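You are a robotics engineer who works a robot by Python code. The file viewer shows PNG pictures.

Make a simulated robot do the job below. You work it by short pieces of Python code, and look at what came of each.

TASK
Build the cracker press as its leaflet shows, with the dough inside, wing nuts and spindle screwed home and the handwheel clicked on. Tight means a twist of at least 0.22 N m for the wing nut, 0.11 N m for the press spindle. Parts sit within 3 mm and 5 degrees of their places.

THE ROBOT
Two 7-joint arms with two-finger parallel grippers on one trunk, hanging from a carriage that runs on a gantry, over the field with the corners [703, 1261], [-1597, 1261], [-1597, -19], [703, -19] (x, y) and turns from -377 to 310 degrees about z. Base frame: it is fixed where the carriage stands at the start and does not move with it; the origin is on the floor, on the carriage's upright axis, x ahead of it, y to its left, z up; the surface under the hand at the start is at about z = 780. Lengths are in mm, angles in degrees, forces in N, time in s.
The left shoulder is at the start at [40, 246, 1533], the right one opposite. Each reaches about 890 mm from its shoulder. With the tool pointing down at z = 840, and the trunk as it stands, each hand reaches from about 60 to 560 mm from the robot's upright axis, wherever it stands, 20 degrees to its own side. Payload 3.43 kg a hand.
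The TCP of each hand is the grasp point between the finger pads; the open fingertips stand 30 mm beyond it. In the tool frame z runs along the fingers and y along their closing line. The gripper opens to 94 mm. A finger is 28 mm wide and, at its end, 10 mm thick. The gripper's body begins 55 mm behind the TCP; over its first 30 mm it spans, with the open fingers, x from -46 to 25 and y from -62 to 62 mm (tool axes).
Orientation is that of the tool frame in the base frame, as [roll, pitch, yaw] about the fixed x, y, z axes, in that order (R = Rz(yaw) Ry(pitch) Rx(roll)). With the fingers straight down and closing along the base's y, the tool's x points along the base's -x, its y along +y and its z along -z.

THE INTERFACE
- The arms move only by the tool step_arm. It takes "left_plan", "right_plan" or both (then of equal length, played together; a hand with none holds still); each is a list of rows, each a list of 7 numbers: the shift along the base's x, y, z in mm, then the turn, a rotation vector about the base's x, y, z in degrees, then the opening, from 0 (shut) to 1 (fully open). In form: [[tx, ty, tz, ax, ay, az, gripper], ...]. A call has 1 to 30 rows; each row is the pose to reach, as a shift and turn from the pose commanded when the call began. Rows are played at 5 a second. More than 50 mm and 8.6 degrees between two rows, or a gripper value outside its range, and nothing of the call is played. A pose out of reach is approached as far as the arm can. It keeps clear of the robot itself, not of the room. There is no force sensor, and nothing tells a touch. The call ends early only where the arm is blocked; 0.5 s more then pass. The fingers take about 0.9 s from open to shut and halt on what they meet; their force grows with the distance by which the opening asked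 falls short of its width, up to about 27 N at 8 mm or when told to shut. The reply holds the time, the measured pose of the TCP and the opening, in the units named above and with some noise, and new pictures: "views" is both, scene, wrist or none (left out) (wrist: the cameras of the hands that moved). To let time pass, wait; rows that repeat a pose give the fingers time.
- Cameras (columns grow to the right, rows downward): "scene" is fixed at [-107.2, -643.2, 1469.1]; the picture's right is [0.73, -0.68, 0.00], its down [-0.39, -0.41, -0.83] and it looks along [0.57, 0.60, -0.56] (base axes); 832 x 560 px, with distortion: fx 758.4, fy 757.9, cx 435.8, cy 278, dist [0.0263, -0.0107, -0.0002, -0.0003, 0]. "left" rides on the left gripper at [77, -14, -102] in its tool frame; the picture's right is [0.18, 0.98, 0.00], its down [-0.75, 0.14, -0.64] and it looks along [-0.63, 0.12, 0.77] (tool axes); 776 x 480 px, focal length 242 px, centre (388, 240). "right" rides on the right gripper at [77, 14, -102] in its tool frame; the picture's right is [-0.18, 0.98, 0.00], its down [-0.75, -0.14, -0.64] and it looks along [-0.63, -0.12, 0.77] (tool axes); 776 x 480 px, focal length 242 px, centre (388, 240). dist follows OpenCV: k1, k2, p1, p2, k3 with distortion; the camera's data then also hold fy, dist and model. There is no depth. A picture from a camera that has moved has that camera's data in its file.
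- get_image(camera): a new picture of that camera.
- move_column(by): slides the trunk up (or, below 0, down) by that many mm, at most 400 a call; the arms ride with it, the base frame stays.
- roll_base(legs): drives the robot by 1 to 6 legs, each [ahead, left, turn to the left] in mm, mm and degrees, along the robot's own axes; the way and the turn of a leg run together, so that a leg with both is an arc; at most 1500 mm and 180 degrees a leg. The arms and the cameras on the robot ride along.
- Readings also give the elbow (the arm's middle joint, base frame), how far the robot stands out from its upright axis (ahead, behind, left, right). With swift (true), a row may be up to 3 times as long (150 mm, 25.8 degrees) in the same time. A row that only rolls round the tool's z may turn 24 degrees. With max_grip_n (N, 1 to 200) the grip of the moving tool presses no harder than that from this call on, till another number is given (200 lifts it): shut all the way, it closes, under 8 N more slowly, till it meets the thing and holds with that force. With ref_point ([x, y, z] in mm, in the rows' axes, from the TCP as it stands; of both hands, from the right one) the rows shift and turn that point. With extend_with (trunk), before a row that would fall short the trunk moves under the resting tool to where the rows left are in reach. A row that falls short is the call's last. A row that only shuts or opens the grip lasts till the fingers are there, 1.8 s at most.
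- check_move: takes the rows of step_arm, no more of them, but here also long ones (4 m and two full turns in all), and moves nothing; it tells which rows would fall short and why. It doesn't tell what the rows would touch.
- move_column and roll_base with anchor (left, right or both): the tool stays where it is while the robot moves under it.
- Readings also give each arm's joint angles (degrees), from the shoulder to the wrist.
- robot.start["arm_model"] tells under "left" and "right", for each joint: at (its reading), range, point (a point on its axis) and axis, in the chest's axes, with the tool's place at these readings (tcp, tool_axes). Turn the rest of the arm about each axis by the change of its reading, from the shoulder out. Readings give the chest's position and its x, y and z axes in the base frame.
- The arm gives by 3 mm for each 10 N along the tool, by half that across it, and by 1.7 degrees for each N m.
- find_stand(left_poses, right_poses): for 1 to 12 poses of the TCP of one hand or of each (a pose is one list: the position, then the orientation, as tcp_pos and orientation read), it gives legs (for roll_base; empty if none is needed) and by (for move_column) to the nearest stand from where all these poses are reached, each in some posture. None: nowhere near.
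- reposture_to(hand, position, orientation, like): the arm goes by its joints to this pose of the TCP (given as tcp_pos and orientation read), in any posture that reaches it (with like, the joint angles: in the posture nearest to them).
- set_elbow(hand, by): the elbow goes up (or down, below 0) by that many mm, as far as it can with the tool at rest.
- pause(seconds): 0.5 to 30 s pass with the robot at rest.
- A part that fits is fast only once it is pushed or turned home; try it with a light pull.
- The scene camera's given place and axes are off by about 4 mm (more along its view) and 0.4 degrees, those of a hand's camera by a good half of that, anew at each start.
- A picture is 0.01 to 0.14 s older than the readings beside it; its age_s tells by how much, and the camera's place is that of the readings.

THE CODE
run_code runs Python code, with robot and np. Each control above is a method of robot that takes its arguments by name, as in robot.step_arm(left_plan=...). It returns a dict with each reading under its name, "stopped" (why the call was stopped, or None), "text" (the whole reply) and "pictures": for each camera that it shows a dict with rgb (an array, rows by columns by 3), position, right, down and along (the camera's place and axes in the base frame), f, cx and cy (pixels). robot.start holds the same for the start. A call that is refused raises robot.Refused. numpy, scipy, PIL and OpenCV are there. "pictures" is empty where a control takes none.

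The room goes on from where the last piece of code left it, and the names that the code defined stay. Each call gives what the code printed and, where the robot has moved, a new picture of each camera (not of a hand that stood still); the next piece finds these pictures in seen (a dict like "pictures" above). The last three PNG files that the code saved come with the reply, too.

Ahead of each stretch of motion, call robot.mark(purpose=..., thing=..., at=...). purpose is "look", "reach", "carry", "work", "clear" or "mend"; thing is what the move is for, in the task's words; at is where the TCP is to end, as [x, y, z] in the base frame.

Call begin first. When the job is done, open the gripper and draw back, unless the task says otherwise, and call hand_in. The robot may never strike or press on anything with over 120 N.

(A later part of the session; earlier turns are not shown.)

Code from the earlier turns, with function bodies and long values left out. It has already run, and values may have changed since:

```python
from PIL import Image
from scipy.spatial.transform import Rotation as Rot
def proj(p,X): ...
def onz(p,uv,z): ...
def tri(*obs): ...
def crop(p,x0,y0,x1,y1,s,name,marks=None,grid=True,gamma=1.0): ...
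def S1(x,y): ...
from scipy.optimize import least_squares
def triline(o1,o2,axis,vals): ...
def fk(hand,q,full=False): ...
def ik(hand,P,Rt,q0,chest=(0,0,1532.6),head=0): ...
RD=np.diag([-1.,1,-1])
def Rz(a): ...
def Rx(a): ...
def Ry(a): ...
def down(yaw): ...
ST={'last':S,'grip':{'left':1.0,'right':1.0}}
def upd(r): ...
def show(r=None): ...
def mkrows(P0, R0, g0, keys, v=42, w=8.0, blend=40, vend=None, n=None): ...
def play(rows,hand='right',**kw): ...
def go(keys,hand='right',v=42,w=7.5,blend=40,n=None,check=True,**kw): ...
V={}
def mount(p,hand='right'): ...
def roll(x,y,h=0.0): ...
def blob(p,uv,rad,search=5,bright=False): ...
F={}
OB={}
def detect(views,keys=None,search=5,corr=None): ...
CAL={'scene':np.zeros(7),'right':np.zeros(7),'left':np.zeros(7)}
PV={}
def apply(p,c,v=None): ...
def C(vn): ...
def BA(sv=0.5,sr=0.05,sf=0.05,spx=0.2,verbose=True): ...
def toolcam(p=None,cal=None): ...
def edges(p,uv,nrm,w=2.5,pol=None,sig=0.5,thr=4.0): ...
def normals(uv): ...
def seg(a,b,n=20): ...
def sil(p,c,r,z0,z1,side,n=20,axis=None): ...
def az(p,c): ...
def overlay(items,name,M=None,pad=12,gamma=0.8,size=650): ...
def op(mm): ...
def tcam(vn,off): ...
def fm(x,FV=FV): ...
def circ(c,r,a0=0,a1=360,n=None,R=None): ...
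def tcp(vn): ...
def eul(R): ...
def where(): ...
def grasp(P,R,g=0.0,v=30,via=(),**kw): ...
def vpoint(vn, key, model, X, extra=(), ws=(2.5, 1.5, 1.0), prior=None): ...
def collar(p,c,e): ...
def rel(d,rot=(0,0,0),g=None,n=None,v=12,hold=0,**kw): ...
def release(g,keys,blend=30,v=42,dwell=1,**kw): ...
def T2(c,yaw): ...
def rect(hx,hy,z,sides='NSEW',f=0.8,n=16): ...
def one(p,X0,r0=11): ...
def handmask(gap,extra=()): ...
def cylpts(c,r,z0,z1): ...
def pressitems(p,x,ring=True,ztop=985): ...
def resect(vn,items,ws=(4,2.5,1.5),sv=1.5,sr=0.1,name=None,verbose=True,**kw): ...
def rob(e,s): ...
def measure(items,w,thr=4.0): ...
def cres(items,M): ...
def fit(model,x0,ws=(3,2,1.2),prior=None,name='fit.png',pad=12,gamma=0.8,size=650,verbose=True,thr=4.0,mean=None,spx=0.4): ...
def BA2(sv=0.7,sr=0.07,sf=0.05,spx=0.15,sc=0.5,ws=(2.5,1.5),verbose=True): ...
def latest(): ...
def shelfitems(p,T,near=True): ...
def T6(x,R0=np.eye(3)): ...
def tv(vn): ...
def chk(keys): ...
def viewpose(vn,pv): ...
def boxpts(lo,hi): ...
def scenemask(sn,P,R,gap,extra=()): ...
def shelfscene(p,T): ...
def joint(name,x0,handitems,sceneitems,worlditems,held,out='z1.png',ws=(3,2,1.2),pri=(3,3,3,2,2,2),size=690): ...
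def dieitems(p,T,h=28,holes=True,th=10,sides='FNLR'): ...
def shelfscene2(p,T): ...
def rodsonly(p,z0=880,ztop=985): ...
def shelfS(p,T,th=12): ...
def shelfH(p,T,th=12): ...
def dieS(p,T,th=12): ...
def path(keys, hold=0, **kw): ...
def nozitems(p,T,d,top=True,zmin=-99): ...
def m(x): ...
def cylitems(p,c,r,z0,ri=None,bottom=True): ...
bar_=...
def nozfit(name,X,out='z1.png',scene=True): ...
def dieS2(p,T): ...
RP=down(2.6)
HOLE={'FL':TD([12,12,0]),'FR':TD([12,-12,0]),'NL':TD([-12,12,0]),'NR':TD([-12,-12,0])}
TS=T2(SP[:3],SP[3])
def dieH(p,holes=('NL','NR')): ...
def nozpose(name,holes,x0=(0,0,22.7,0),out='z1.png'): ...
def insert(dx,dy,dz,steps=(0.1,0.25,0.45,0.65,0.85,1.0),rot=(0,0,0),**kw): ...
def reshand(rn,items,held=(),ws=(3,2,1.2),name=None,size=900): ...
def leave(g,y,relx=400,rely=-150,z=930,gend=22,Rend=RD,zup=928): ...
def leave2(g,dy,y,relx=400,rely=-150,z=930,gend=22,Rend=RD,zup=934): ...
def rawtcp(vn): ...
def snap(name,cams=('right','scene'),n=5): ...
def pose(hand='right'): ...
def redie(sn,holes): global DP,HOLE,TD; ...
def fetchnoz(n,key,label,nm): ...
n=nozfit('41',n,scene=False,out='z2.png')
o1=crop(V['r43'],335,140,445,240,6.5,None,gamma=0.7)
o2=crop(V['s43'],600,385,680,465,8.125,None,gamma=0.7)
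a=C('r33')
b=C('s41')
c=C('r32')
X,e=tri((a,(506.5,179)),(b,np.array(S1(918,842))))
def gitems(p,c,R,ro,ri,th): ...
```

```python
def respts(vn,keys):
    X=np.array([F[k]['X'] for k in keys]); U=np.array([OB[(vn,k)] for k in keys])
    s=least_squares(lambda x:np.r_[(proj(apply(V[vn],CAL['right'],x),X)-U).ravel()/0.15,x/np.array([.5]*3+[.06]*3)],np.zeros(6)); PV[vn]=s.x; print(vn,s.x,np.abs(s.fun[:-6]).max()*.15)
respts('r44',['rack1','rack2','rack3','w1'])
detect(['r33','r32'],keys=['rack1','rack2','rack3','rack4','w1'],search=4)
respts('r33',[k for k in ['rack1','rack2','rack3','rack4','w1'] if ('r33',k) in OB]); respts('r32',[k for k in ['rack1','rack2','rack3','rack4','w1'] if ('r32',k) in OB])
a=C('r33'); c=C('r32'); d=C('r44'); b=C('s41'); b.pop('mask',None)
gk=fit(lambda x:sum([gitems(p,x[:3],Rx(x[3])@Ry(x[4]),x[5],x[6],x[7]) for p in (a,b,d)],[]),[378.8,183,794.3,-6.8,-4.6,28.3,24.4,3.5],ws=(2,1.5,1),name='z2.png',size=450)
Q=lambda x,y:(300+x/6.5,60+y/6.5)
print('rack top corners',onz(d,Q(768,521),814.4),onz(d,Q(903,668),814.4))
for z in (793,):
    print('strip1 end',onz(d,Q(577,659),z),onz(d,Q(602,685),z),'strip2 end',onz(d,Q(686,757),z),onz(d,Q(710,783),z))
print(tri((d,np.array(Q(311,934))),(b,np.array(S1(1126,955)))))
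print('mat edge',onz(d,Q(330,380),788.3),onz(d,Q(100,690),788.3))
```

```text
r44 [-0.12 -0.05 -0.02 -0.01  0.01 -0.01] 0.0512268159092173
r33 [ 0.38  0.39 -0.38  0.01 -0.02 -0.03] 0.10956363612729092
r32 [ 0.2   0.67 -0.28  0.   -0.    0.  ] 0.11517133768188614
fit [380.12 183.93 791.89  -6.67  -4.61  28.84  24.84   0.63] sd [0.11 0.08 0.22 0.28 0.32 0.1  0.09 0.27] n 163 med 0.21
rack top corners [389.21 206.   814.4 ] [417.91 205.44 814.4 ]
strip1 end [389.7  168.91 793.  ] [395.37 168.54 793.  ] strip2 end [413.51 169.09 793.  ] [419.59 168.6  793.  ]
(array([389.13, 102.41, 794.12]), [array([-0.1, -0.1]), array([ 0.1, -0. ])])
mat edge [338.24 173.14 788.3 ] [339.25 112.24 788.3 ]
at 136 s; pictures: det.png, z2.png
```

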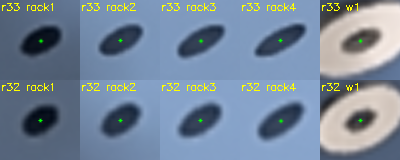

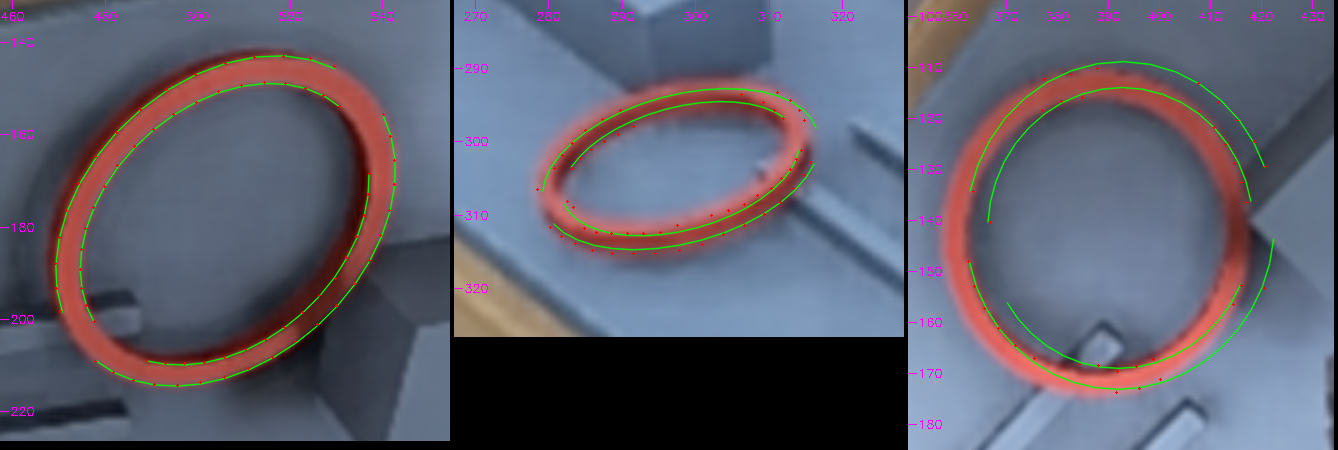

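```python
def chroma(p,w):
    q=dict(p); im=p['rgb']; g=(im@np.array(w,float))/(im.sum(2)/3+25)*60+128; q['rgb']=np.repeat(g[...,None],3,2).astype(np.float32); return q
a,b,d,c=[chroma(C(v),[1,0,-1]) for v in ('r33','s41','r44','r32')]; b.pop('mask',None)
gk=fit(lambda x:sum([gitems(p,x[:3],Rx(x[3])@Ry(x[4]),x[5],x[6],x[7]) for p in (a,b,d)],[]),[377,181.5,795.5,-6.8,-4.6,28,24,4],ws=(3,2,1.2),name='z2.png',size=450)
```

```text
fit [376.78 181.38 797.19  -6.53  -4.6   28.14  23.66   3.72] sd [0.08 0.06 0.17 0.27 0.34 0.08 0.07 0.25] n 216 med 0.22
at 136 s; pictures: z2.png
```

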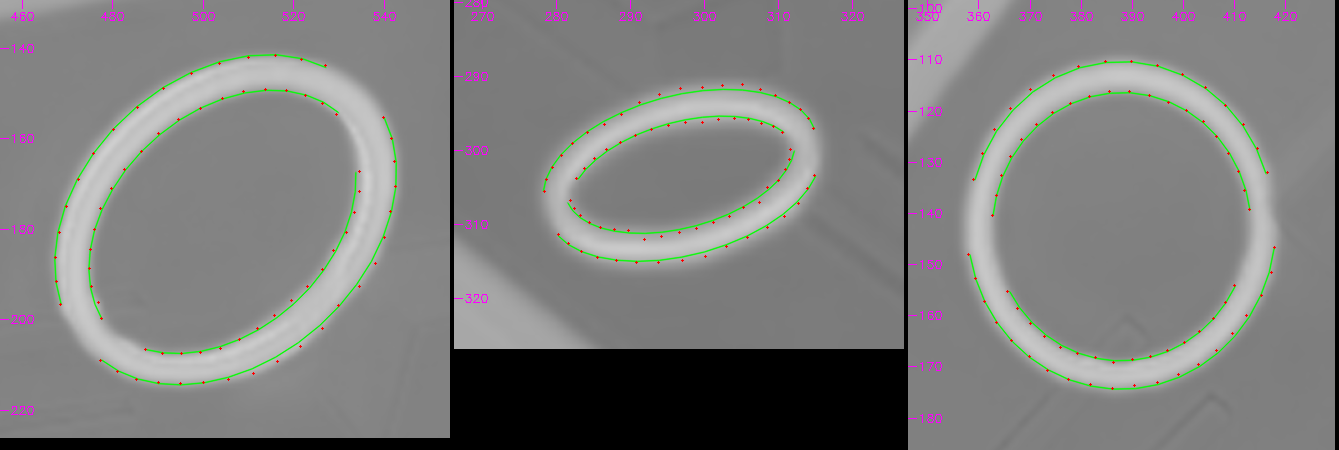

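```python
RG=down(-82)
print(chk([((376.8,181.4,850),RG),((376.8,181.4,820),RG)]))
go([((376.8,181.6,852),RG,op(63))],views='none'); snap('45'); where()
detect(['r45'],keys=['rack1','rack2','w1'],search=5); respts('r45',[k for k in ['rack1','rack2','w1'] if ('r45',k) in OB]); where()
e=chroma(C('r45'),[1,0,-1])
gk2=fit(lambda x:sum([gitems(p,x[:3],Rx(x[3])@Ry(x[4]),28.1,23.7,x[5]) for p in (a,b,d,e)],[]),[*gk[:5],3.7],ws=(2,1.2),name=None)
p=C('r45'); its=gitems(p,gk2[:3],Rx(gk2[3])@Ry(gk2[4]),28,24,gk2[5])
for s_ in (-1,1):
    for z in (790.3,814.4): its.append((p,np.array([*gk2[:2],z])+np.array([[-14,s_*31.5,0],[14,s_*31.5,0],[14,s_*41.5,0],[-14,s_*41.5,0],[-14,s_*31.5,0]])@RG.T))
overlay(its,'z1.png',size=1200,pad=30)
```

```text
every row is in reach
t 138.1 stopped None tcp [378.6, 179.2, 851.6] [-180.0, 0.2, 98.0] gap 63.3 q [13.7, 14.5, -34.9, 62.9, -41.4, -59.8, 151.6] base [-17.2, 336.3, -0.2] chest [-20.8, 339.7, 1533.4]
TCP [378.96 180.84 851.71] rot [ -0.08  -0.14 -81.82]
r45 [-1.19 -0.06 -0.17 -0.    0.04 -0.01] 0.056459193451132705
TCP [377.68 180.79 851.55] rot [ -0.11  -0.1  -81.83]
fit [376.88 181.4  797.    -6.46  -4.31   3.42] sd [0.05 0.05 0.1  0.24 0.27 0.16] n 284 med 0.24
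at 138 s; pictures: scene, right, det.png, z1.png
```

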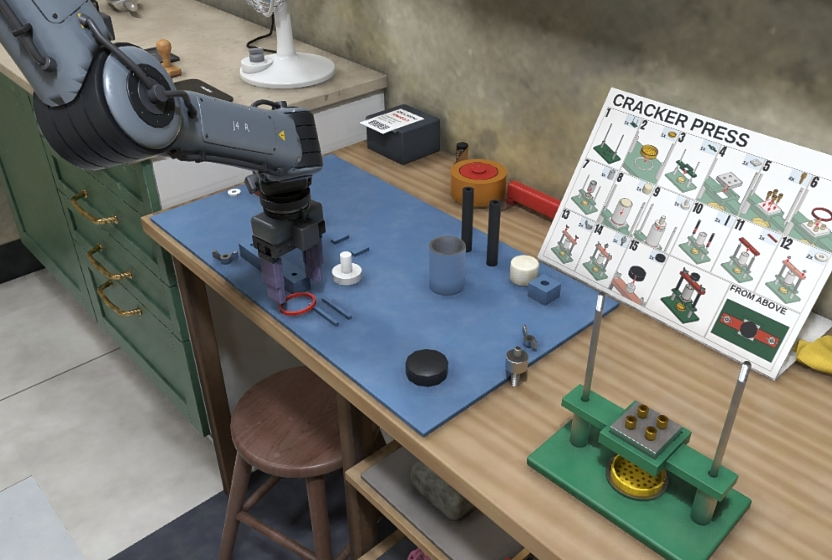

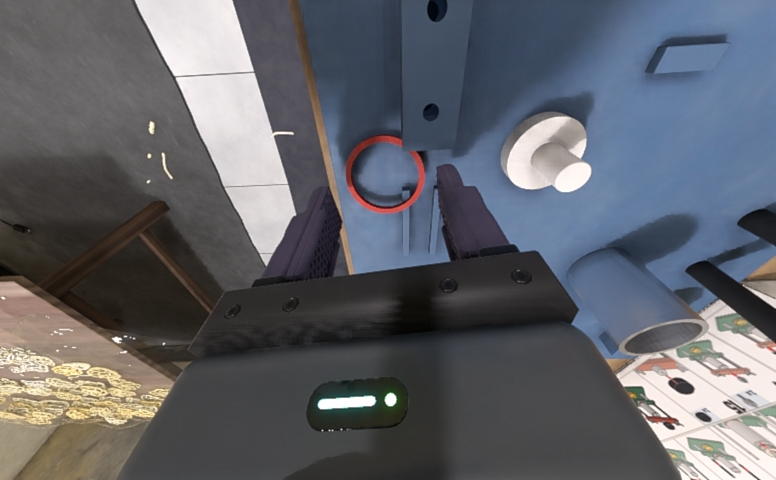

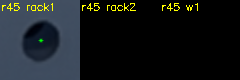

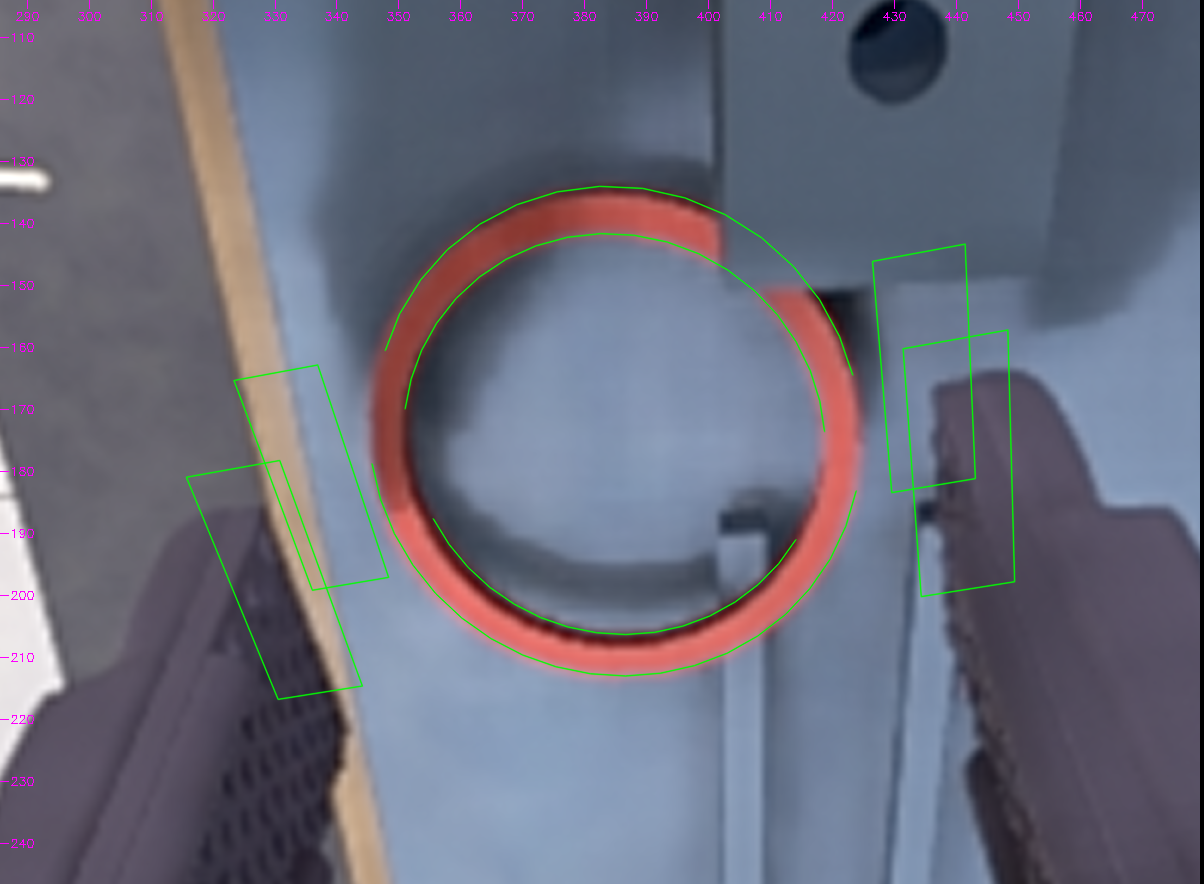

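```python
grasp((376.8,182.1,820.2),RG,v=14,views='none',max_grip_n=12); snap('46')
t=chroma(tv('r46'),[1,0,-1])
def gH(p,T,th=3.5):
    o=T([0,0,0]); R=np.array([T(e)-o for e in np.eye(3)]).T; loc=R.T@(p['position']-o); A=np.degrees(np.arctan2(loc[1],loc[0]))
    return [(p,T(circ([0,0,0],28.1,A+100,A+260,20))),(p,T(circ([0,0,0],23.7,A-80,A+80,20))),(p,T(circ([0,0,-th],28.1,A-70,A+70,16))),(p,T(circ([0,0,-th],23.7,A+115,A+245,16)))]
P,R=tcp('r46'); Rg=Rx(-6.46)@Ry(-4.4); x0=np.r_[R.T@(gk2[:3]-P),Rot.from_matrix(R.T@Rg@Rz(-82)@RD.T).as_rotvec(degrees=True)]; print(x0)
gh=fit(lambda x:gH(t,T6(x,RD)),x0,prior=[2,1,1,3,3,.01],ws=(2.5,1.5),name=None)
o1=crop(V['r46'],320,130,460,250,5.5,None,gamma=0.7); o2=crop(V['s46'],260,270,340,330,11,None,gamma=0.7)
Image.fromarray(np.hstack([o1,o2])).save('z1.png')
```

```text
t 140.2 stopped None tcp [376.6, 181.8, 821.0] [179.8, 0.0, 97.8] gap 54.2 q [15.5, 12.9, -38.4, 55.0, -34.9, -54.2, 147.5] base [-17.2, 336.3, -0.2] chest [-20.8, 339.8, 1533.4]
TCP [376.56 182.6  821.65] rot [  0.28  -0.19 -82.23]
[-1.26  0.02 24.64 -3.16 -7.04 -0.5 ]
fit [-1.31  0.11 24.29 -0.41 -9.86 -0.5 ] sd [0.29 0.16 0.59 0.67 0.78 0.01] n 55 med 0.31
at 140 s; pictures: scene, right, z1.png
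```

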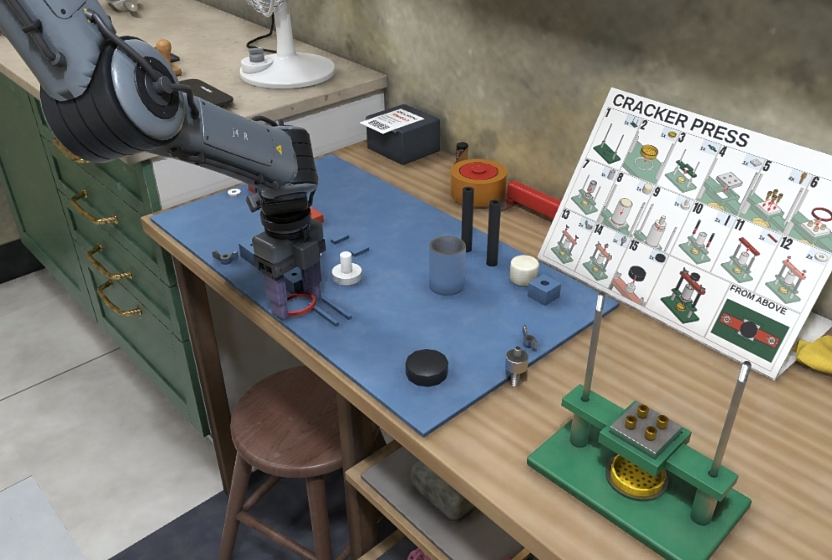

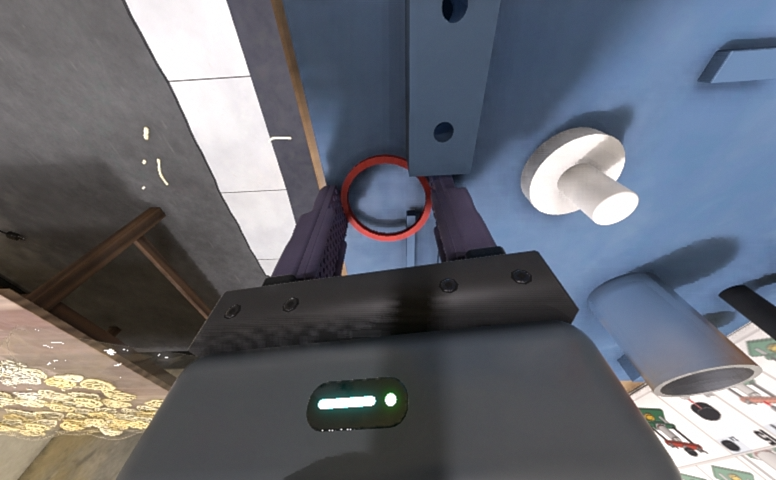

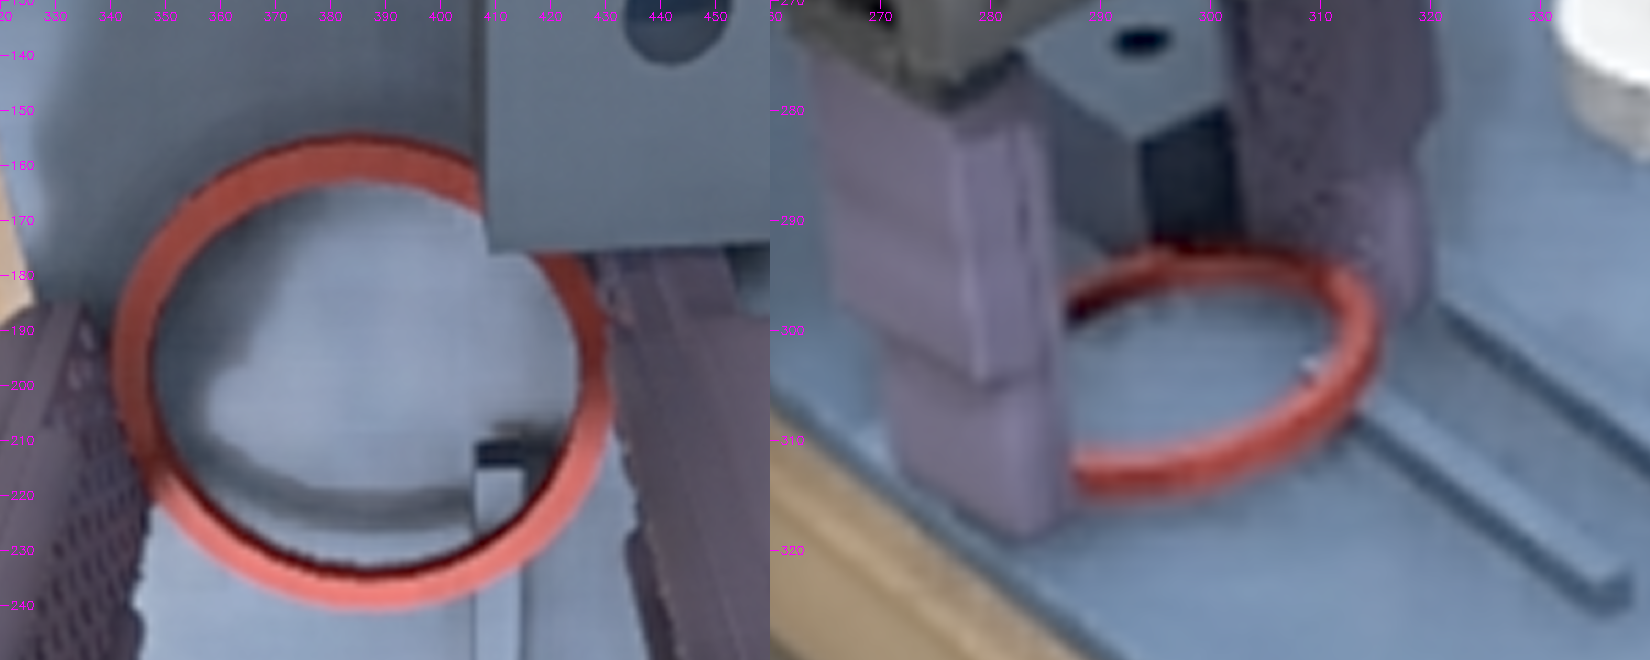

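```python
robot.mark(purpose='carry',thing='red sealing ring',at=[470,-363,905])
bx,by,_=ST['last']['robot x, y, heading']; P,_=pose()
go([((P[0]-1,P[1]-2,835),RG,None),((P[0]-3,P[1]-5,875),RG,None),((bx+360,by-200,935),RP,None)],views='none',blend=[10,30]); print(ST['chk'])
assert ST['last']['right_finger_gap']>52
roll(25,0); snap('47'); where()
def ringpose(name,x0,world=None,out='z1.png'):
    rn,sn='r'+name,'s'+name; gap=V[rn]['read']['right_finger_gap']
    if world: reshand(rn,world,[cylpts([0,0],29,18,34)])
    P,R=tcp(rn); scenemask(sn,P,R,gap); b=chroma(C(sn),[1,-1,0]); p=chroma(C(rn),[1,-1,0])
    def m(x):
        Th=T6(x,RD); T=lambda X:P+Th(X)@R.T; return gH(p,T)+gH(b,T)
    x=fit(m,x0,prior=[2,.5,1,3,4,.01],ws=(2.5,1.5,1.2),name=out,size=550)
    Rw=R@Rot.from_rotvec(x[3:6],degrees=True).as_matrix()@RD; Pw=P+R@x[:3]; print('ring',Pw,Rot.from_matrix(Rw).as_rotvec(degrees=True)); return x,Pw,Rw
gh,Pw,Rw=ringpose('47',[-1.3,0,24.4,-2,-8,0],lambda p:rodsonly(p)+shelfH(p,TS,11.2))
```

```text
t 143.3 stopped None tcp [341.6, 135.9, 934.3] [-179.7, 0.0, -177.4] gap 54.3 q [18.1, 31.6, -46.2, 85.5, -70.2, -53.0, 106.9] base [-17.2, 336.3, -0.2] chest [-20.8, 339.7, 1533.3]
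every row is in reach
t 145.8 stopped None tcp [384.0, -201.6, 934.5] [-179.7, 0.0, -177.4] gap 54.3 q [18.1, 31.6, -46.1, 85.6, -70.3, -53.1, 107.1] base [22.5, 3.1, -0.2] chest [20.3, 2.9, 1532.6]
TCP [ 383.94 -200.42  933.81] rot [-0.3  -0.02  2.69]
fit [ 0.47  0.08  0.12  0.04  0.   -0.04] sd [0.34 0.5  0.44 0.05 0.05 0.05] n 125 med 0.18
TCP [ 384.4  -200.31  933.92] [-0.27 -0.02  2.66]
fit [-1.67 -0.06 24.56 -1.67 -6.99  0.  ] sd [0.13 0.07 0.22 0.41 0.39 0.01] n 96 med 0.28
ring [ 386.08 -200.41  909.36] [ 1.57 -6.98  2.67]
at 146 s; pictures: scene, right, left, z1.png
```

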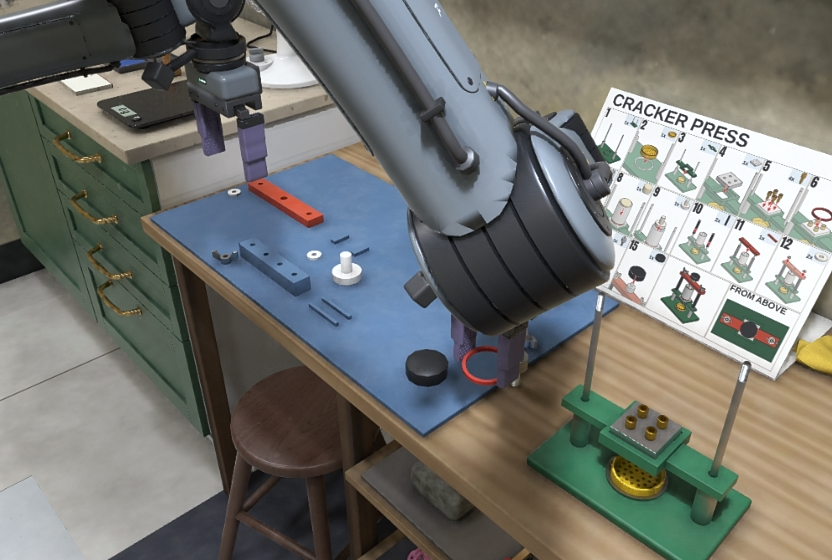

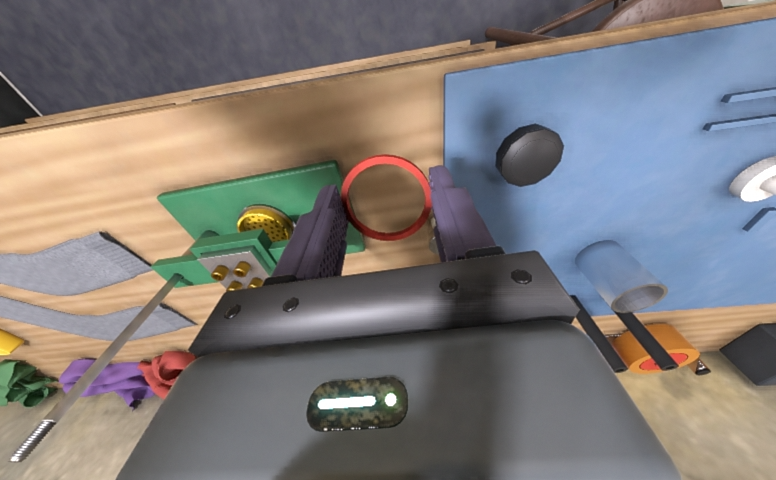

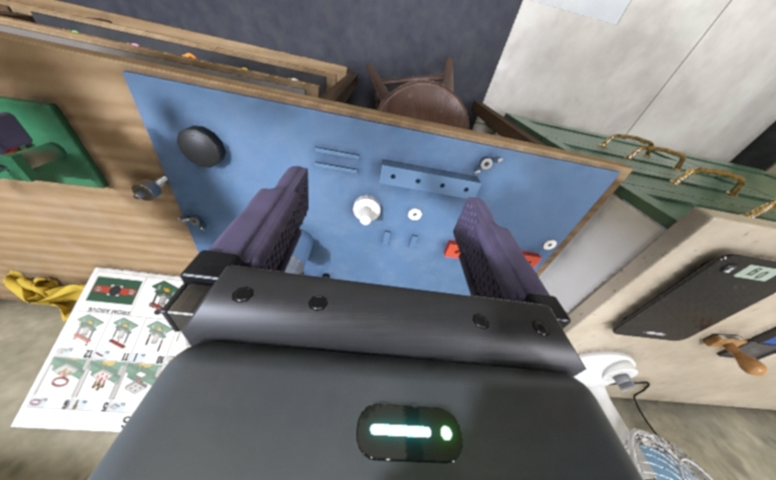

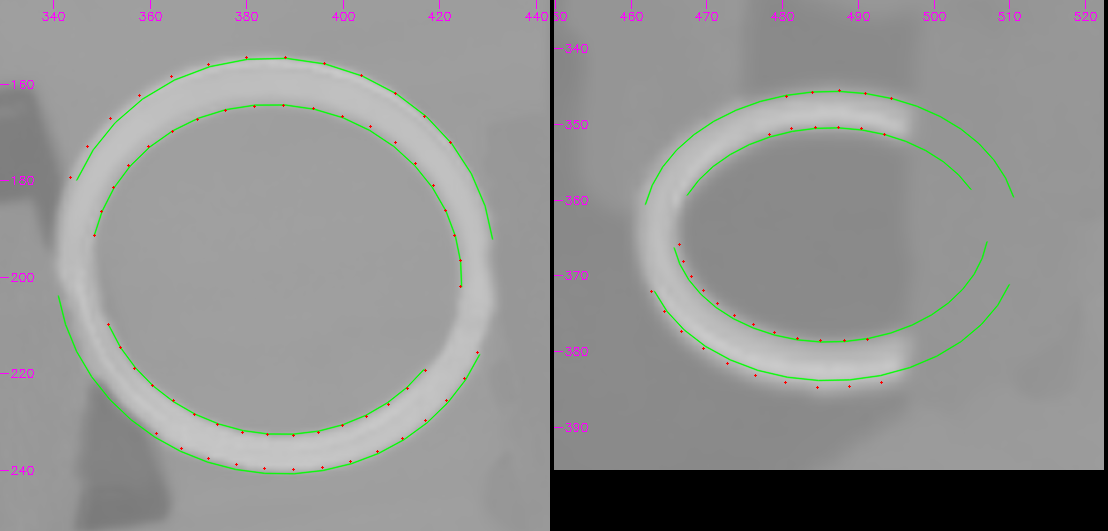

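```python
def heads(p,x,which=('FL','FR','NL','NR'),zt=None):
    sg={'FL':(1,1),'FR':(1,-1),'NL':(-1,1),'NR':(-1,-1)}; T=T2([x[0],x[1],0],x[2]); out=[]
    for k in which:
        c=T([12*sg[k][0],12*sg[k][1],x[3]]); A=az(p,c)
        out+=[(p,circ(c,5.8,A+100,A+260,12)),(p,sil(p,c,5.9,-9,-1,1,6)),(p,sil(p,c,5.9,-9,-1,-1,6)),(p,circ(c-[0,0,10.6],5.8,A-70,A+70,10))]
    return out
b=C('s45'); b.pop('mask',None)
hd=fit(lambda x:heads(b,x)+[(b,T2([x[0],x[1],x[3]-10.7],x[2])(e)) for e in rect(27.9,27.9,0,'FL')],[470.2,-363.1,2.6,884],prior=[1,1,1,.2],ws=(2,1.2),name='z2.png',size=500)
P,R=pose(); Rl=Rot.from_rotvec([-1.6,7.0,0],degrees=True).as_matrix()@R
tgt=np.array([hd[0],hd[1],892.5])-Rl@gh[:3]; print(tgt)
go([((385,-368,938),Rl,None),((tgt[0],tgt[1],935),Rl,None),(tgt,Rl,None)],blend=[35,10],views='none'); print(ST['chk']); snap('48')
gh,Pw,Rw=ringpose('48',gh,lambda p:rodsonly(p)+shelfH(p,TS,11.2))
o1=crop(V['r48'],320,130,460,250,5.5,None,gamma=0.7); o2=crop(V['s48'],600,385,690,445,11,None,gamma=0.7)
Image.fromarray(np.hstack([o1,o2])).save('z3.png')
```

```text
fit [ 470.46 -362.61    3.23  884.01] sd [0.21 0.11 0.21 0.19] n 164 med 0.18
[ 471.78 -361.83  917.07]
t 148.5 stopped None tcp [472.8, -361.8, 918.5] [-178.4, -7.0, -177.3] gap 54.3 q [33.5, 32.4, -44.2, 50.2, -69.7, -39.5, 81.1] base [22.6, 2.7, -0.2] chest [20.4, 2.6, 1532.6]
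every row is in reach
fit [-0.18  0.25 -0.21 -0.    0.05 -0.06] sd [0.06 0.12 0.13 0.03 0.03 0.03] n 222 med 0.18
TCP [ 472.16 -360.66  918.14] [-1.71  7.03  2.71]
fit [-1.49  0.39 24.1  -1.4  -6.66  0.  ] sd [0.11 0.08 0.17 0.4  0.32 0.01] n 106 med 0.27
ring [ 470.7  -360.99  894.04] [-0.15  0.41  2.72]
at 149 s; pictures: scene, right, z2.png, z1.png, z3.png
```

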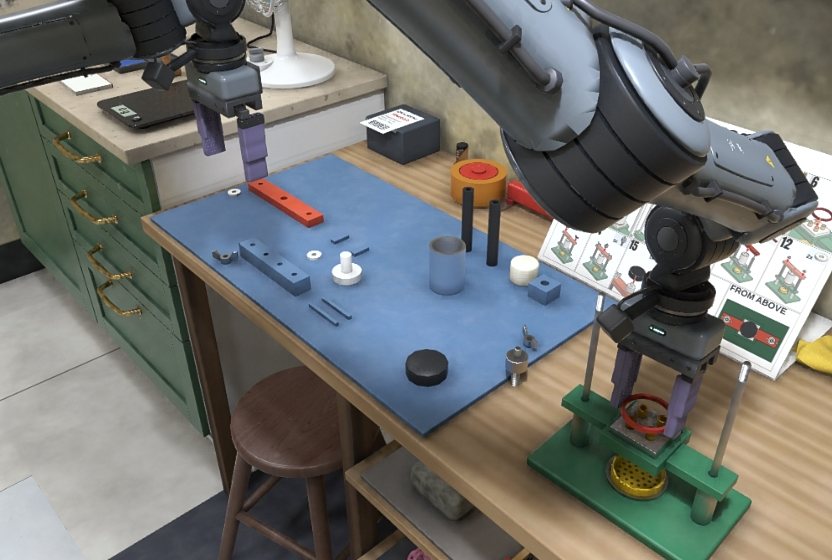

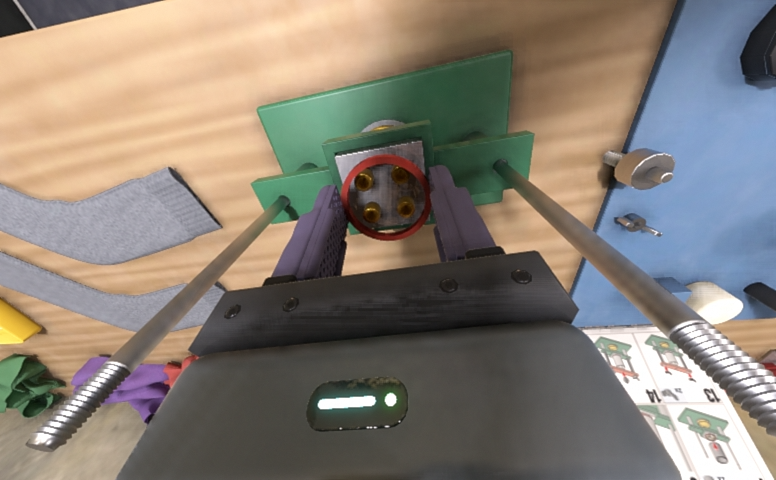

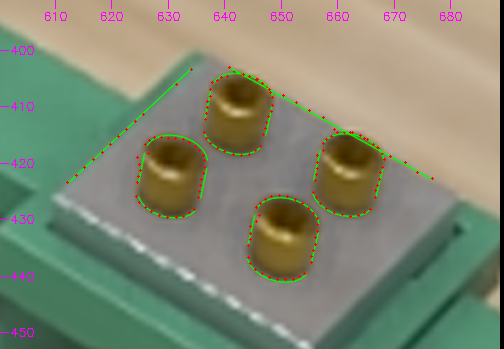

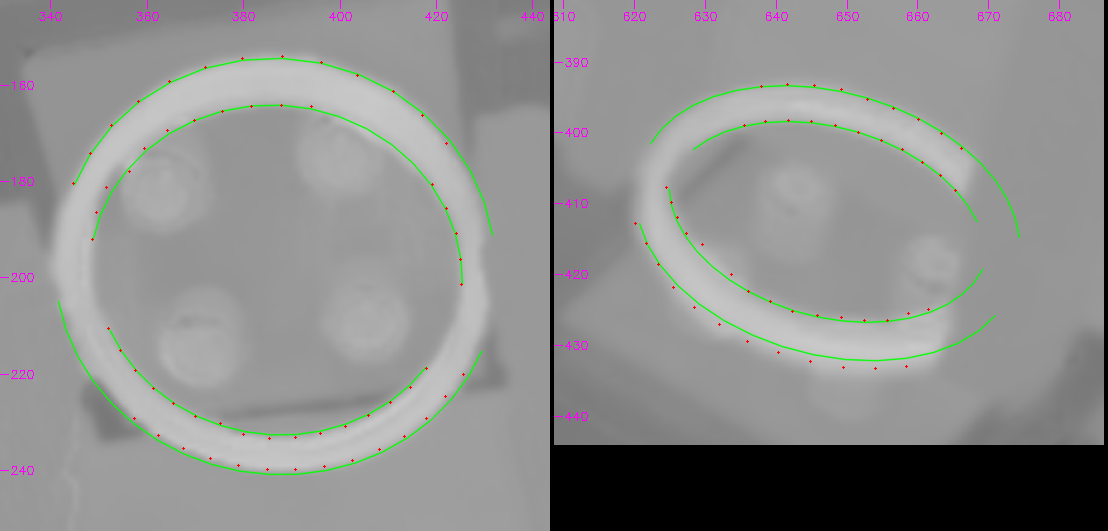

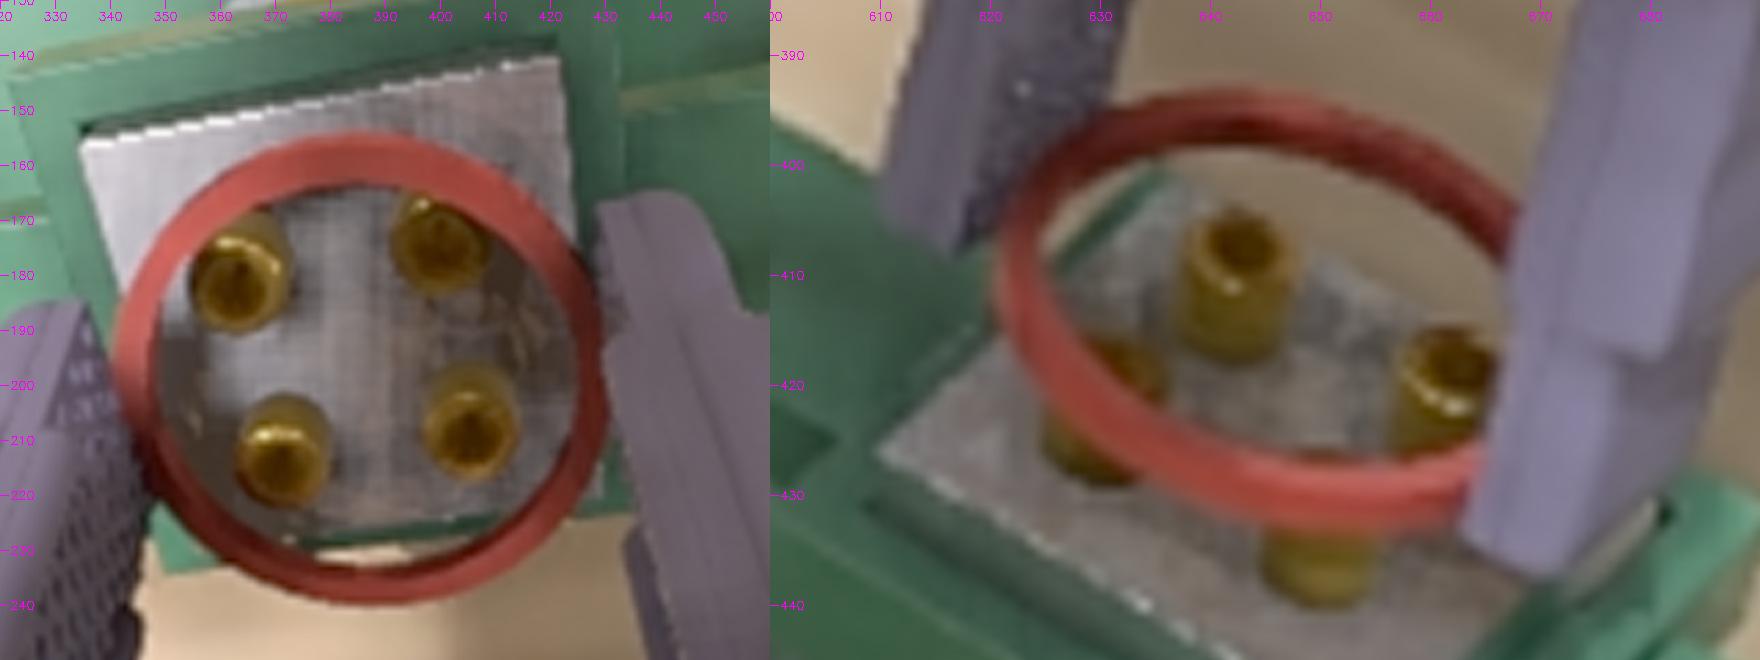

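```python
p=C('r48'); p.pop('mask')
def holesTop(p,x):
    T=T2([x[0],x[1],0],x[2]); return [(p,circ(T([12*i,12*j,884]),3.7,n=16)) for i,j in((1,1),(1,-1),(-1,-1))]+[(p,T(e)+[0,0,873.4]) for e in rect(27.8,27.8,0,'N')]+[(p,T(seg([-26,s_*27.9,873.4],[-18,s_*27.9,873.4],6))) for s_ in(-1,1)]
h2=fit(lambda x:holesTop(p,x),hd[:3],ws=(2,1.2),name=None)
cx,cy=(hd[:2]+h2[:2])/2; print(cx,cy)
insert(cx-470.7,cy+361.1,-12.1,steps=(0.15,0.4,0.7,1.0)); snap('49')
gh,Pw,Rw=ringpose('49',gh,lambda p:rodsonly(p)+shelfH(p,TS,11.2),out=None)
o1=crop(V['r49'],320,130,460,250,5.5,None,gamma=0.7); o2=crop(V['s49'],600,390,690,450,11,None,gamma=0.7)
Image.fromarray(np.hstack([o1,o2])).save('z3.png')
```

```text
fit [ 470.2  -362.92    2.88] sd [0.06 0.07 0.17] n 73 med 0.24
470.32770082034426 -362.7656726188169
t 149.7 stopped None tcp [471.6, -364.5, 907.1] [-178.5, -7.1, -177.3] gap 54.3 q [33.7, 31.4, -44.9, 46.8, -67.0, -38.4, 78.1] base [22.6, 2.7, -0.2] chest [20.4, 2.5, 1532.7]
TCP [ 471.39 -363.4   906.12] rot [-1.59  7.1   2.8 ]
fit [ 0.43  0.39 -0.42  0.02 -0.01 -0.03] sd [0.05 0.11 0.12 0.03 0.02 0.03] n 220 med 0.20
TCP [ 471.83 -363.01  905.71] [-1.57  7.08  2.77]
fit [-1.81  0.15 25.03 -1.68 -8.83  0.  ] sd [0.13 0.09 0.19 0.4  0.34 0.01] n 101 med 0.35
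ring [ 470.55 -363.53  880.65] [ 0.33 -1.71  2.78]
at 150 s; pictures: scene, right, z3.png
```

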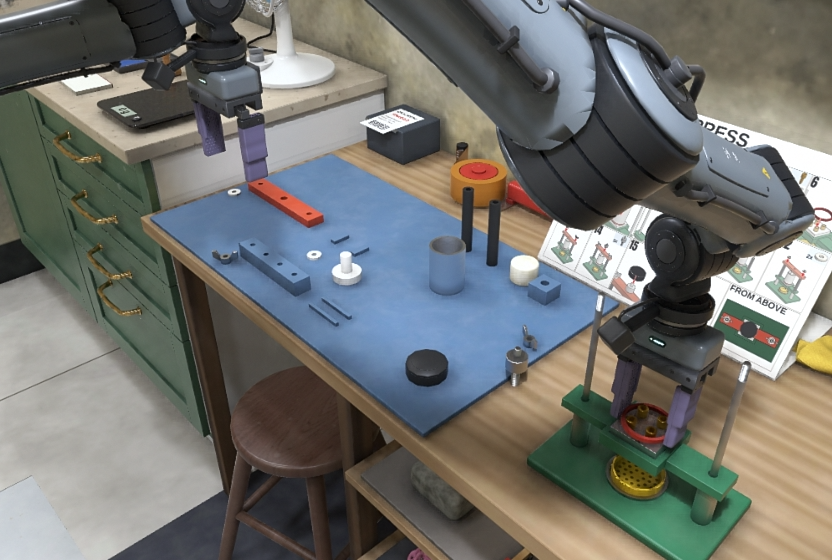

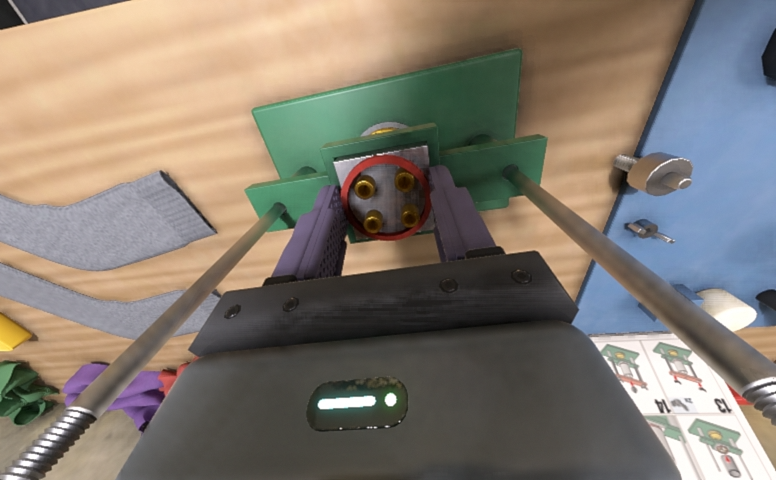

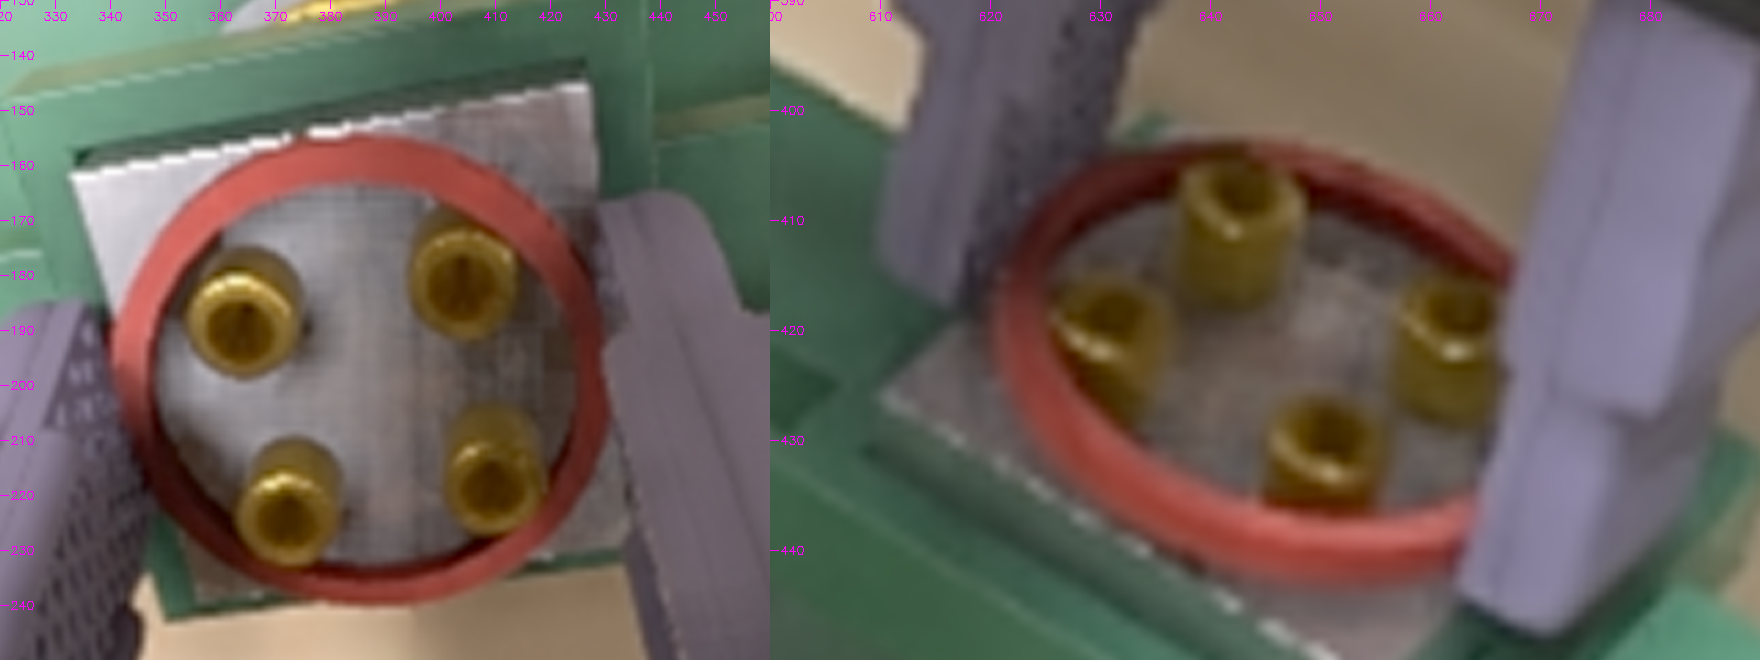

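```python
robot.mark(purpose='clear',thing='red sealing ring',at=[385,-366,934])
def leave(g,y,relx=400,rely=-150,z=930,gend=22,Rend=RD,zup=928,dwell=1,**kw):
    P,R=pose(); bx,by,_=ST['last']['robot x, y, heading']
    return release(op(g),[((P[0],P[1],zup+4),None,None),((380,y,zup+6),RP,None),((385,-230,z+3),Rend,op(gend)),((bx+relx,by+rely,z),Rend,op(gend))],blend=[12,35,40],dwell=dwell,**kw)
leave(68,-366,relx=420,rely=-140,gend=74,z=935,dwell=2,max_grip_n=200)
robot.mark(purpose='reach',thing='barrel',at=[583,69,854])
roll(160,205); snap('50'); where()
b=C('s50'); a=C('r50')
bs=C('s41'); bs.pop('mask',None)
bar2=fit(lambda x:cylitems(a,x[:3],28.1,789.3,24.1)+cylitems(bs,x[:3],28.1,789.3,24.1),bar_[:3],ws=(2.5,1.5,1),name='z1.png',size=500)
crop(V['s50'],600,385,700,465,8,'z2.png')
```

```text
t 153.0 stopped None tcp [441.8, -139.7, 933.1] [179.9, -0.1, 180.0] gap 74.3 q [26.2, 19.5, -46.8, 70.8, -69.5, -55.7, 106.2] base [22.6, 2.7, -0.2] chest [20.4, 2.6, 1532.7]
TCP [ 442.05 -137.92  932.59] rot [0.08 0.03 0.04]
t 155.0 stopped None tcp [575.7, 69.7, 932.8] [179.8, 0.0, -179.9] gap 74.3 q [26.1, 19.6, -46.8, 71.1, -69.5, -55.7, 106.2] base [151.0, 209.7, -0.0] chest [154.7, 208.2, 1533.3]
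TCP [575.15  70.83 933.74] rot [ 0.16 -0.06  0.23]
fit [583.88  70.03 863.33] sd [0.1  0.06 0.18] n 145 med 0.20
at 155 s; pictures: scene, right, left, z1.png, z2.png
```

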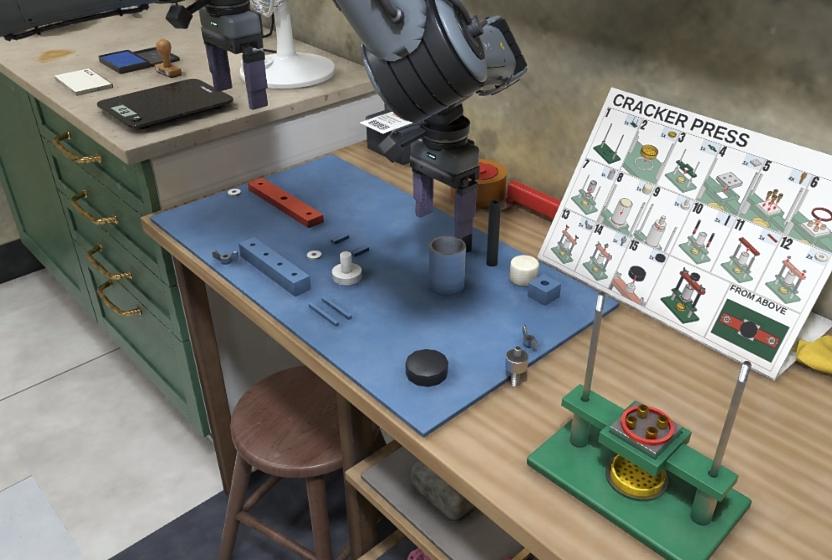

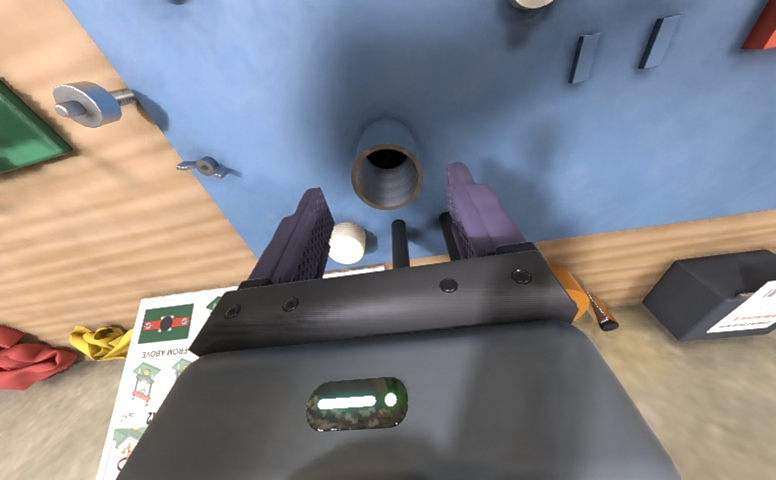

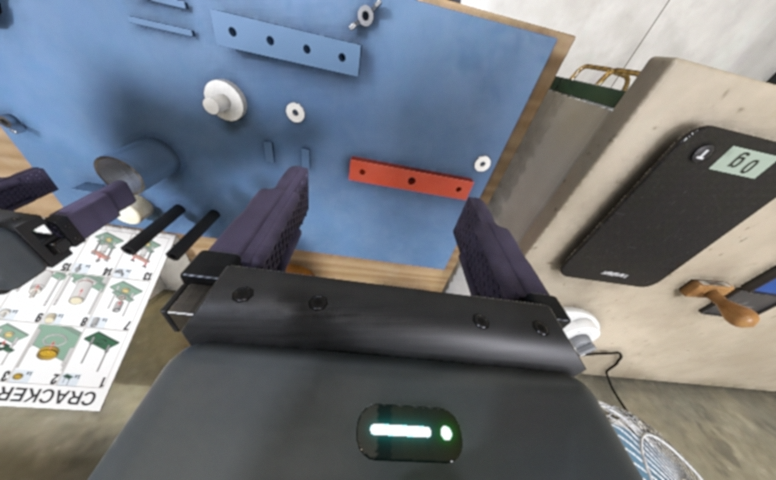

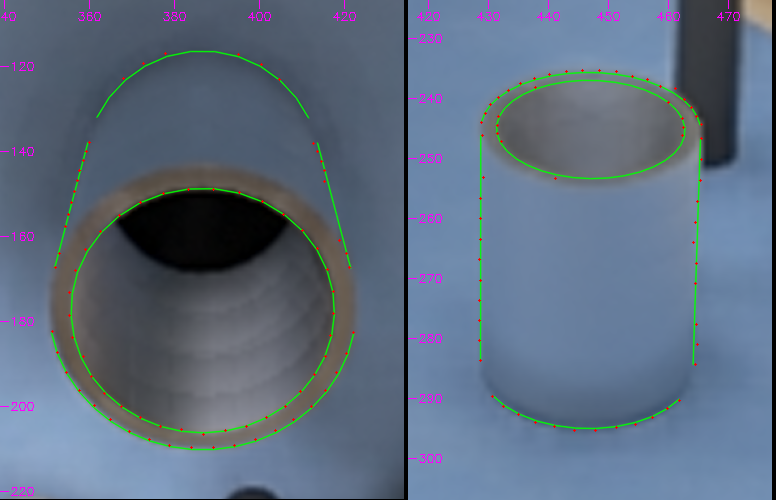

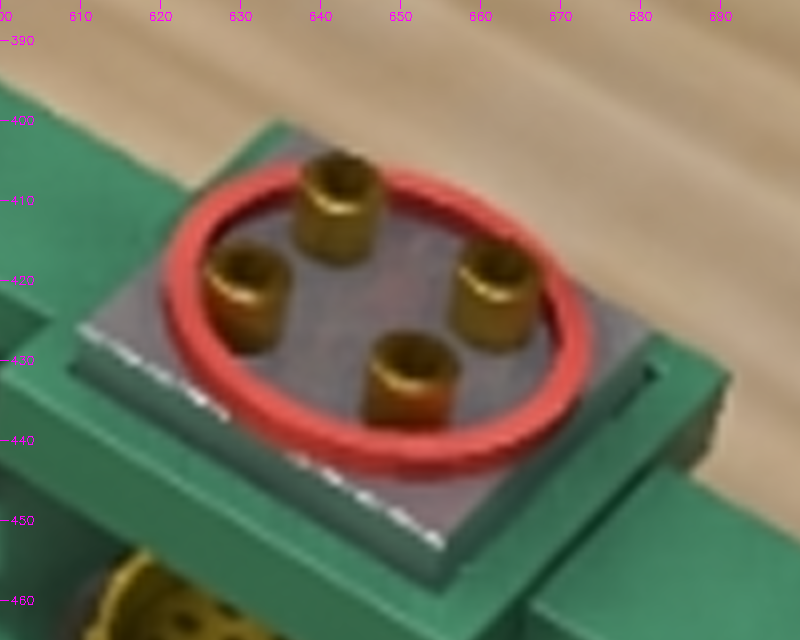

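```python
grasp((bar2[0],bar2[1],856),RD,via=[((bar2[0],bar2[1],905),RD,None)],views='none'); snap('51')
def barH(p,T,L=74.5):
    o=T([0,0,0]); R=np.array([T(e)-o for e in np.eye(3)]).T; loc=R.T@(p['position']-o); A=np.degrees(np.arctan2(loc[1],loc[0])); ax=R[:,2]
    return [(p,T(circ([0,0,0],28.1,A+95,A+265,20))),(p,T(circ([0,0,0],24.1,n=36))),(p,T(circ([0,0,-L],28,A-60,A+60,16))),(p,sil(p,o,28,-L+2,-2,1,16,ax)),(p,sil(p,o,28,-L+2,-2,-1,16,ax))]
t=tv('r51'); bh=fit(lambda x:barH(t,T6(x,RD)),[0,0,-7.5,0,0,0],prior=[2,.4,1,.5,.5,.01],ws=(3,2,1.2),name='z1.png')
assert 53<ST['last']['right_finger_gap']<57
robot.mark(purpose='carry',thing='barrel',at=[470,-363,944])
bx,by,_=ST['last']['robot x, y, heading']; P,_=pose()
go([((P[0],P[1],900),RD,None),((bx+360,by-200,968),RP,None)],views='none',blend=30)
roll(25,0); snap('52'); where()
```

```text
t 157.8 stopped None tcp [583.6, 67.1, 856.4] [179.9, 0.0, -179.7] gap 55.5 q [27.9, 15.3, -54.2, 53.3, -49.4, -47.1, 89.3] base [151.3, 210.1, -0.0] chest [154.9, 208.4, 1533.4]
TCP [583.86  68.77 855.71] rot [0.19 0.05 0.24]
fit [-0.54  0.08 -7.6   0.01  0.11  0.  ] sd [0.14 0.1  0.18 0.15 0.11 0.01] n 52 med 0.19
t 159.4 stopped None tcp [511.3, 8.2, 969.6] [-179.7, -0.2, -177.7] gap 0.0 q [20.9, 33.9, -47.9, 92.4, -79.7, -51.5, 119.6] base [151.3, 210.1, -0.0] chest [154.9, 208.4, 1533.5]
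t 161.5 stopped None tcp [388.1, -208.3, 969.2] [-179.7, -0.3, -177.7] gap 0.0 q [20.9, 33.9, -47.9, 92.4, -79.8, -51.5, 119.7] base [30.7, -9.6, 0.0] chest [31.2, -8.9, 1533.8]
TCP [ 387.13 -207.68  969.23] rot [-0.25  0.24  2.46]
at 161 s; pictures: scene, right, left, z1.png
```

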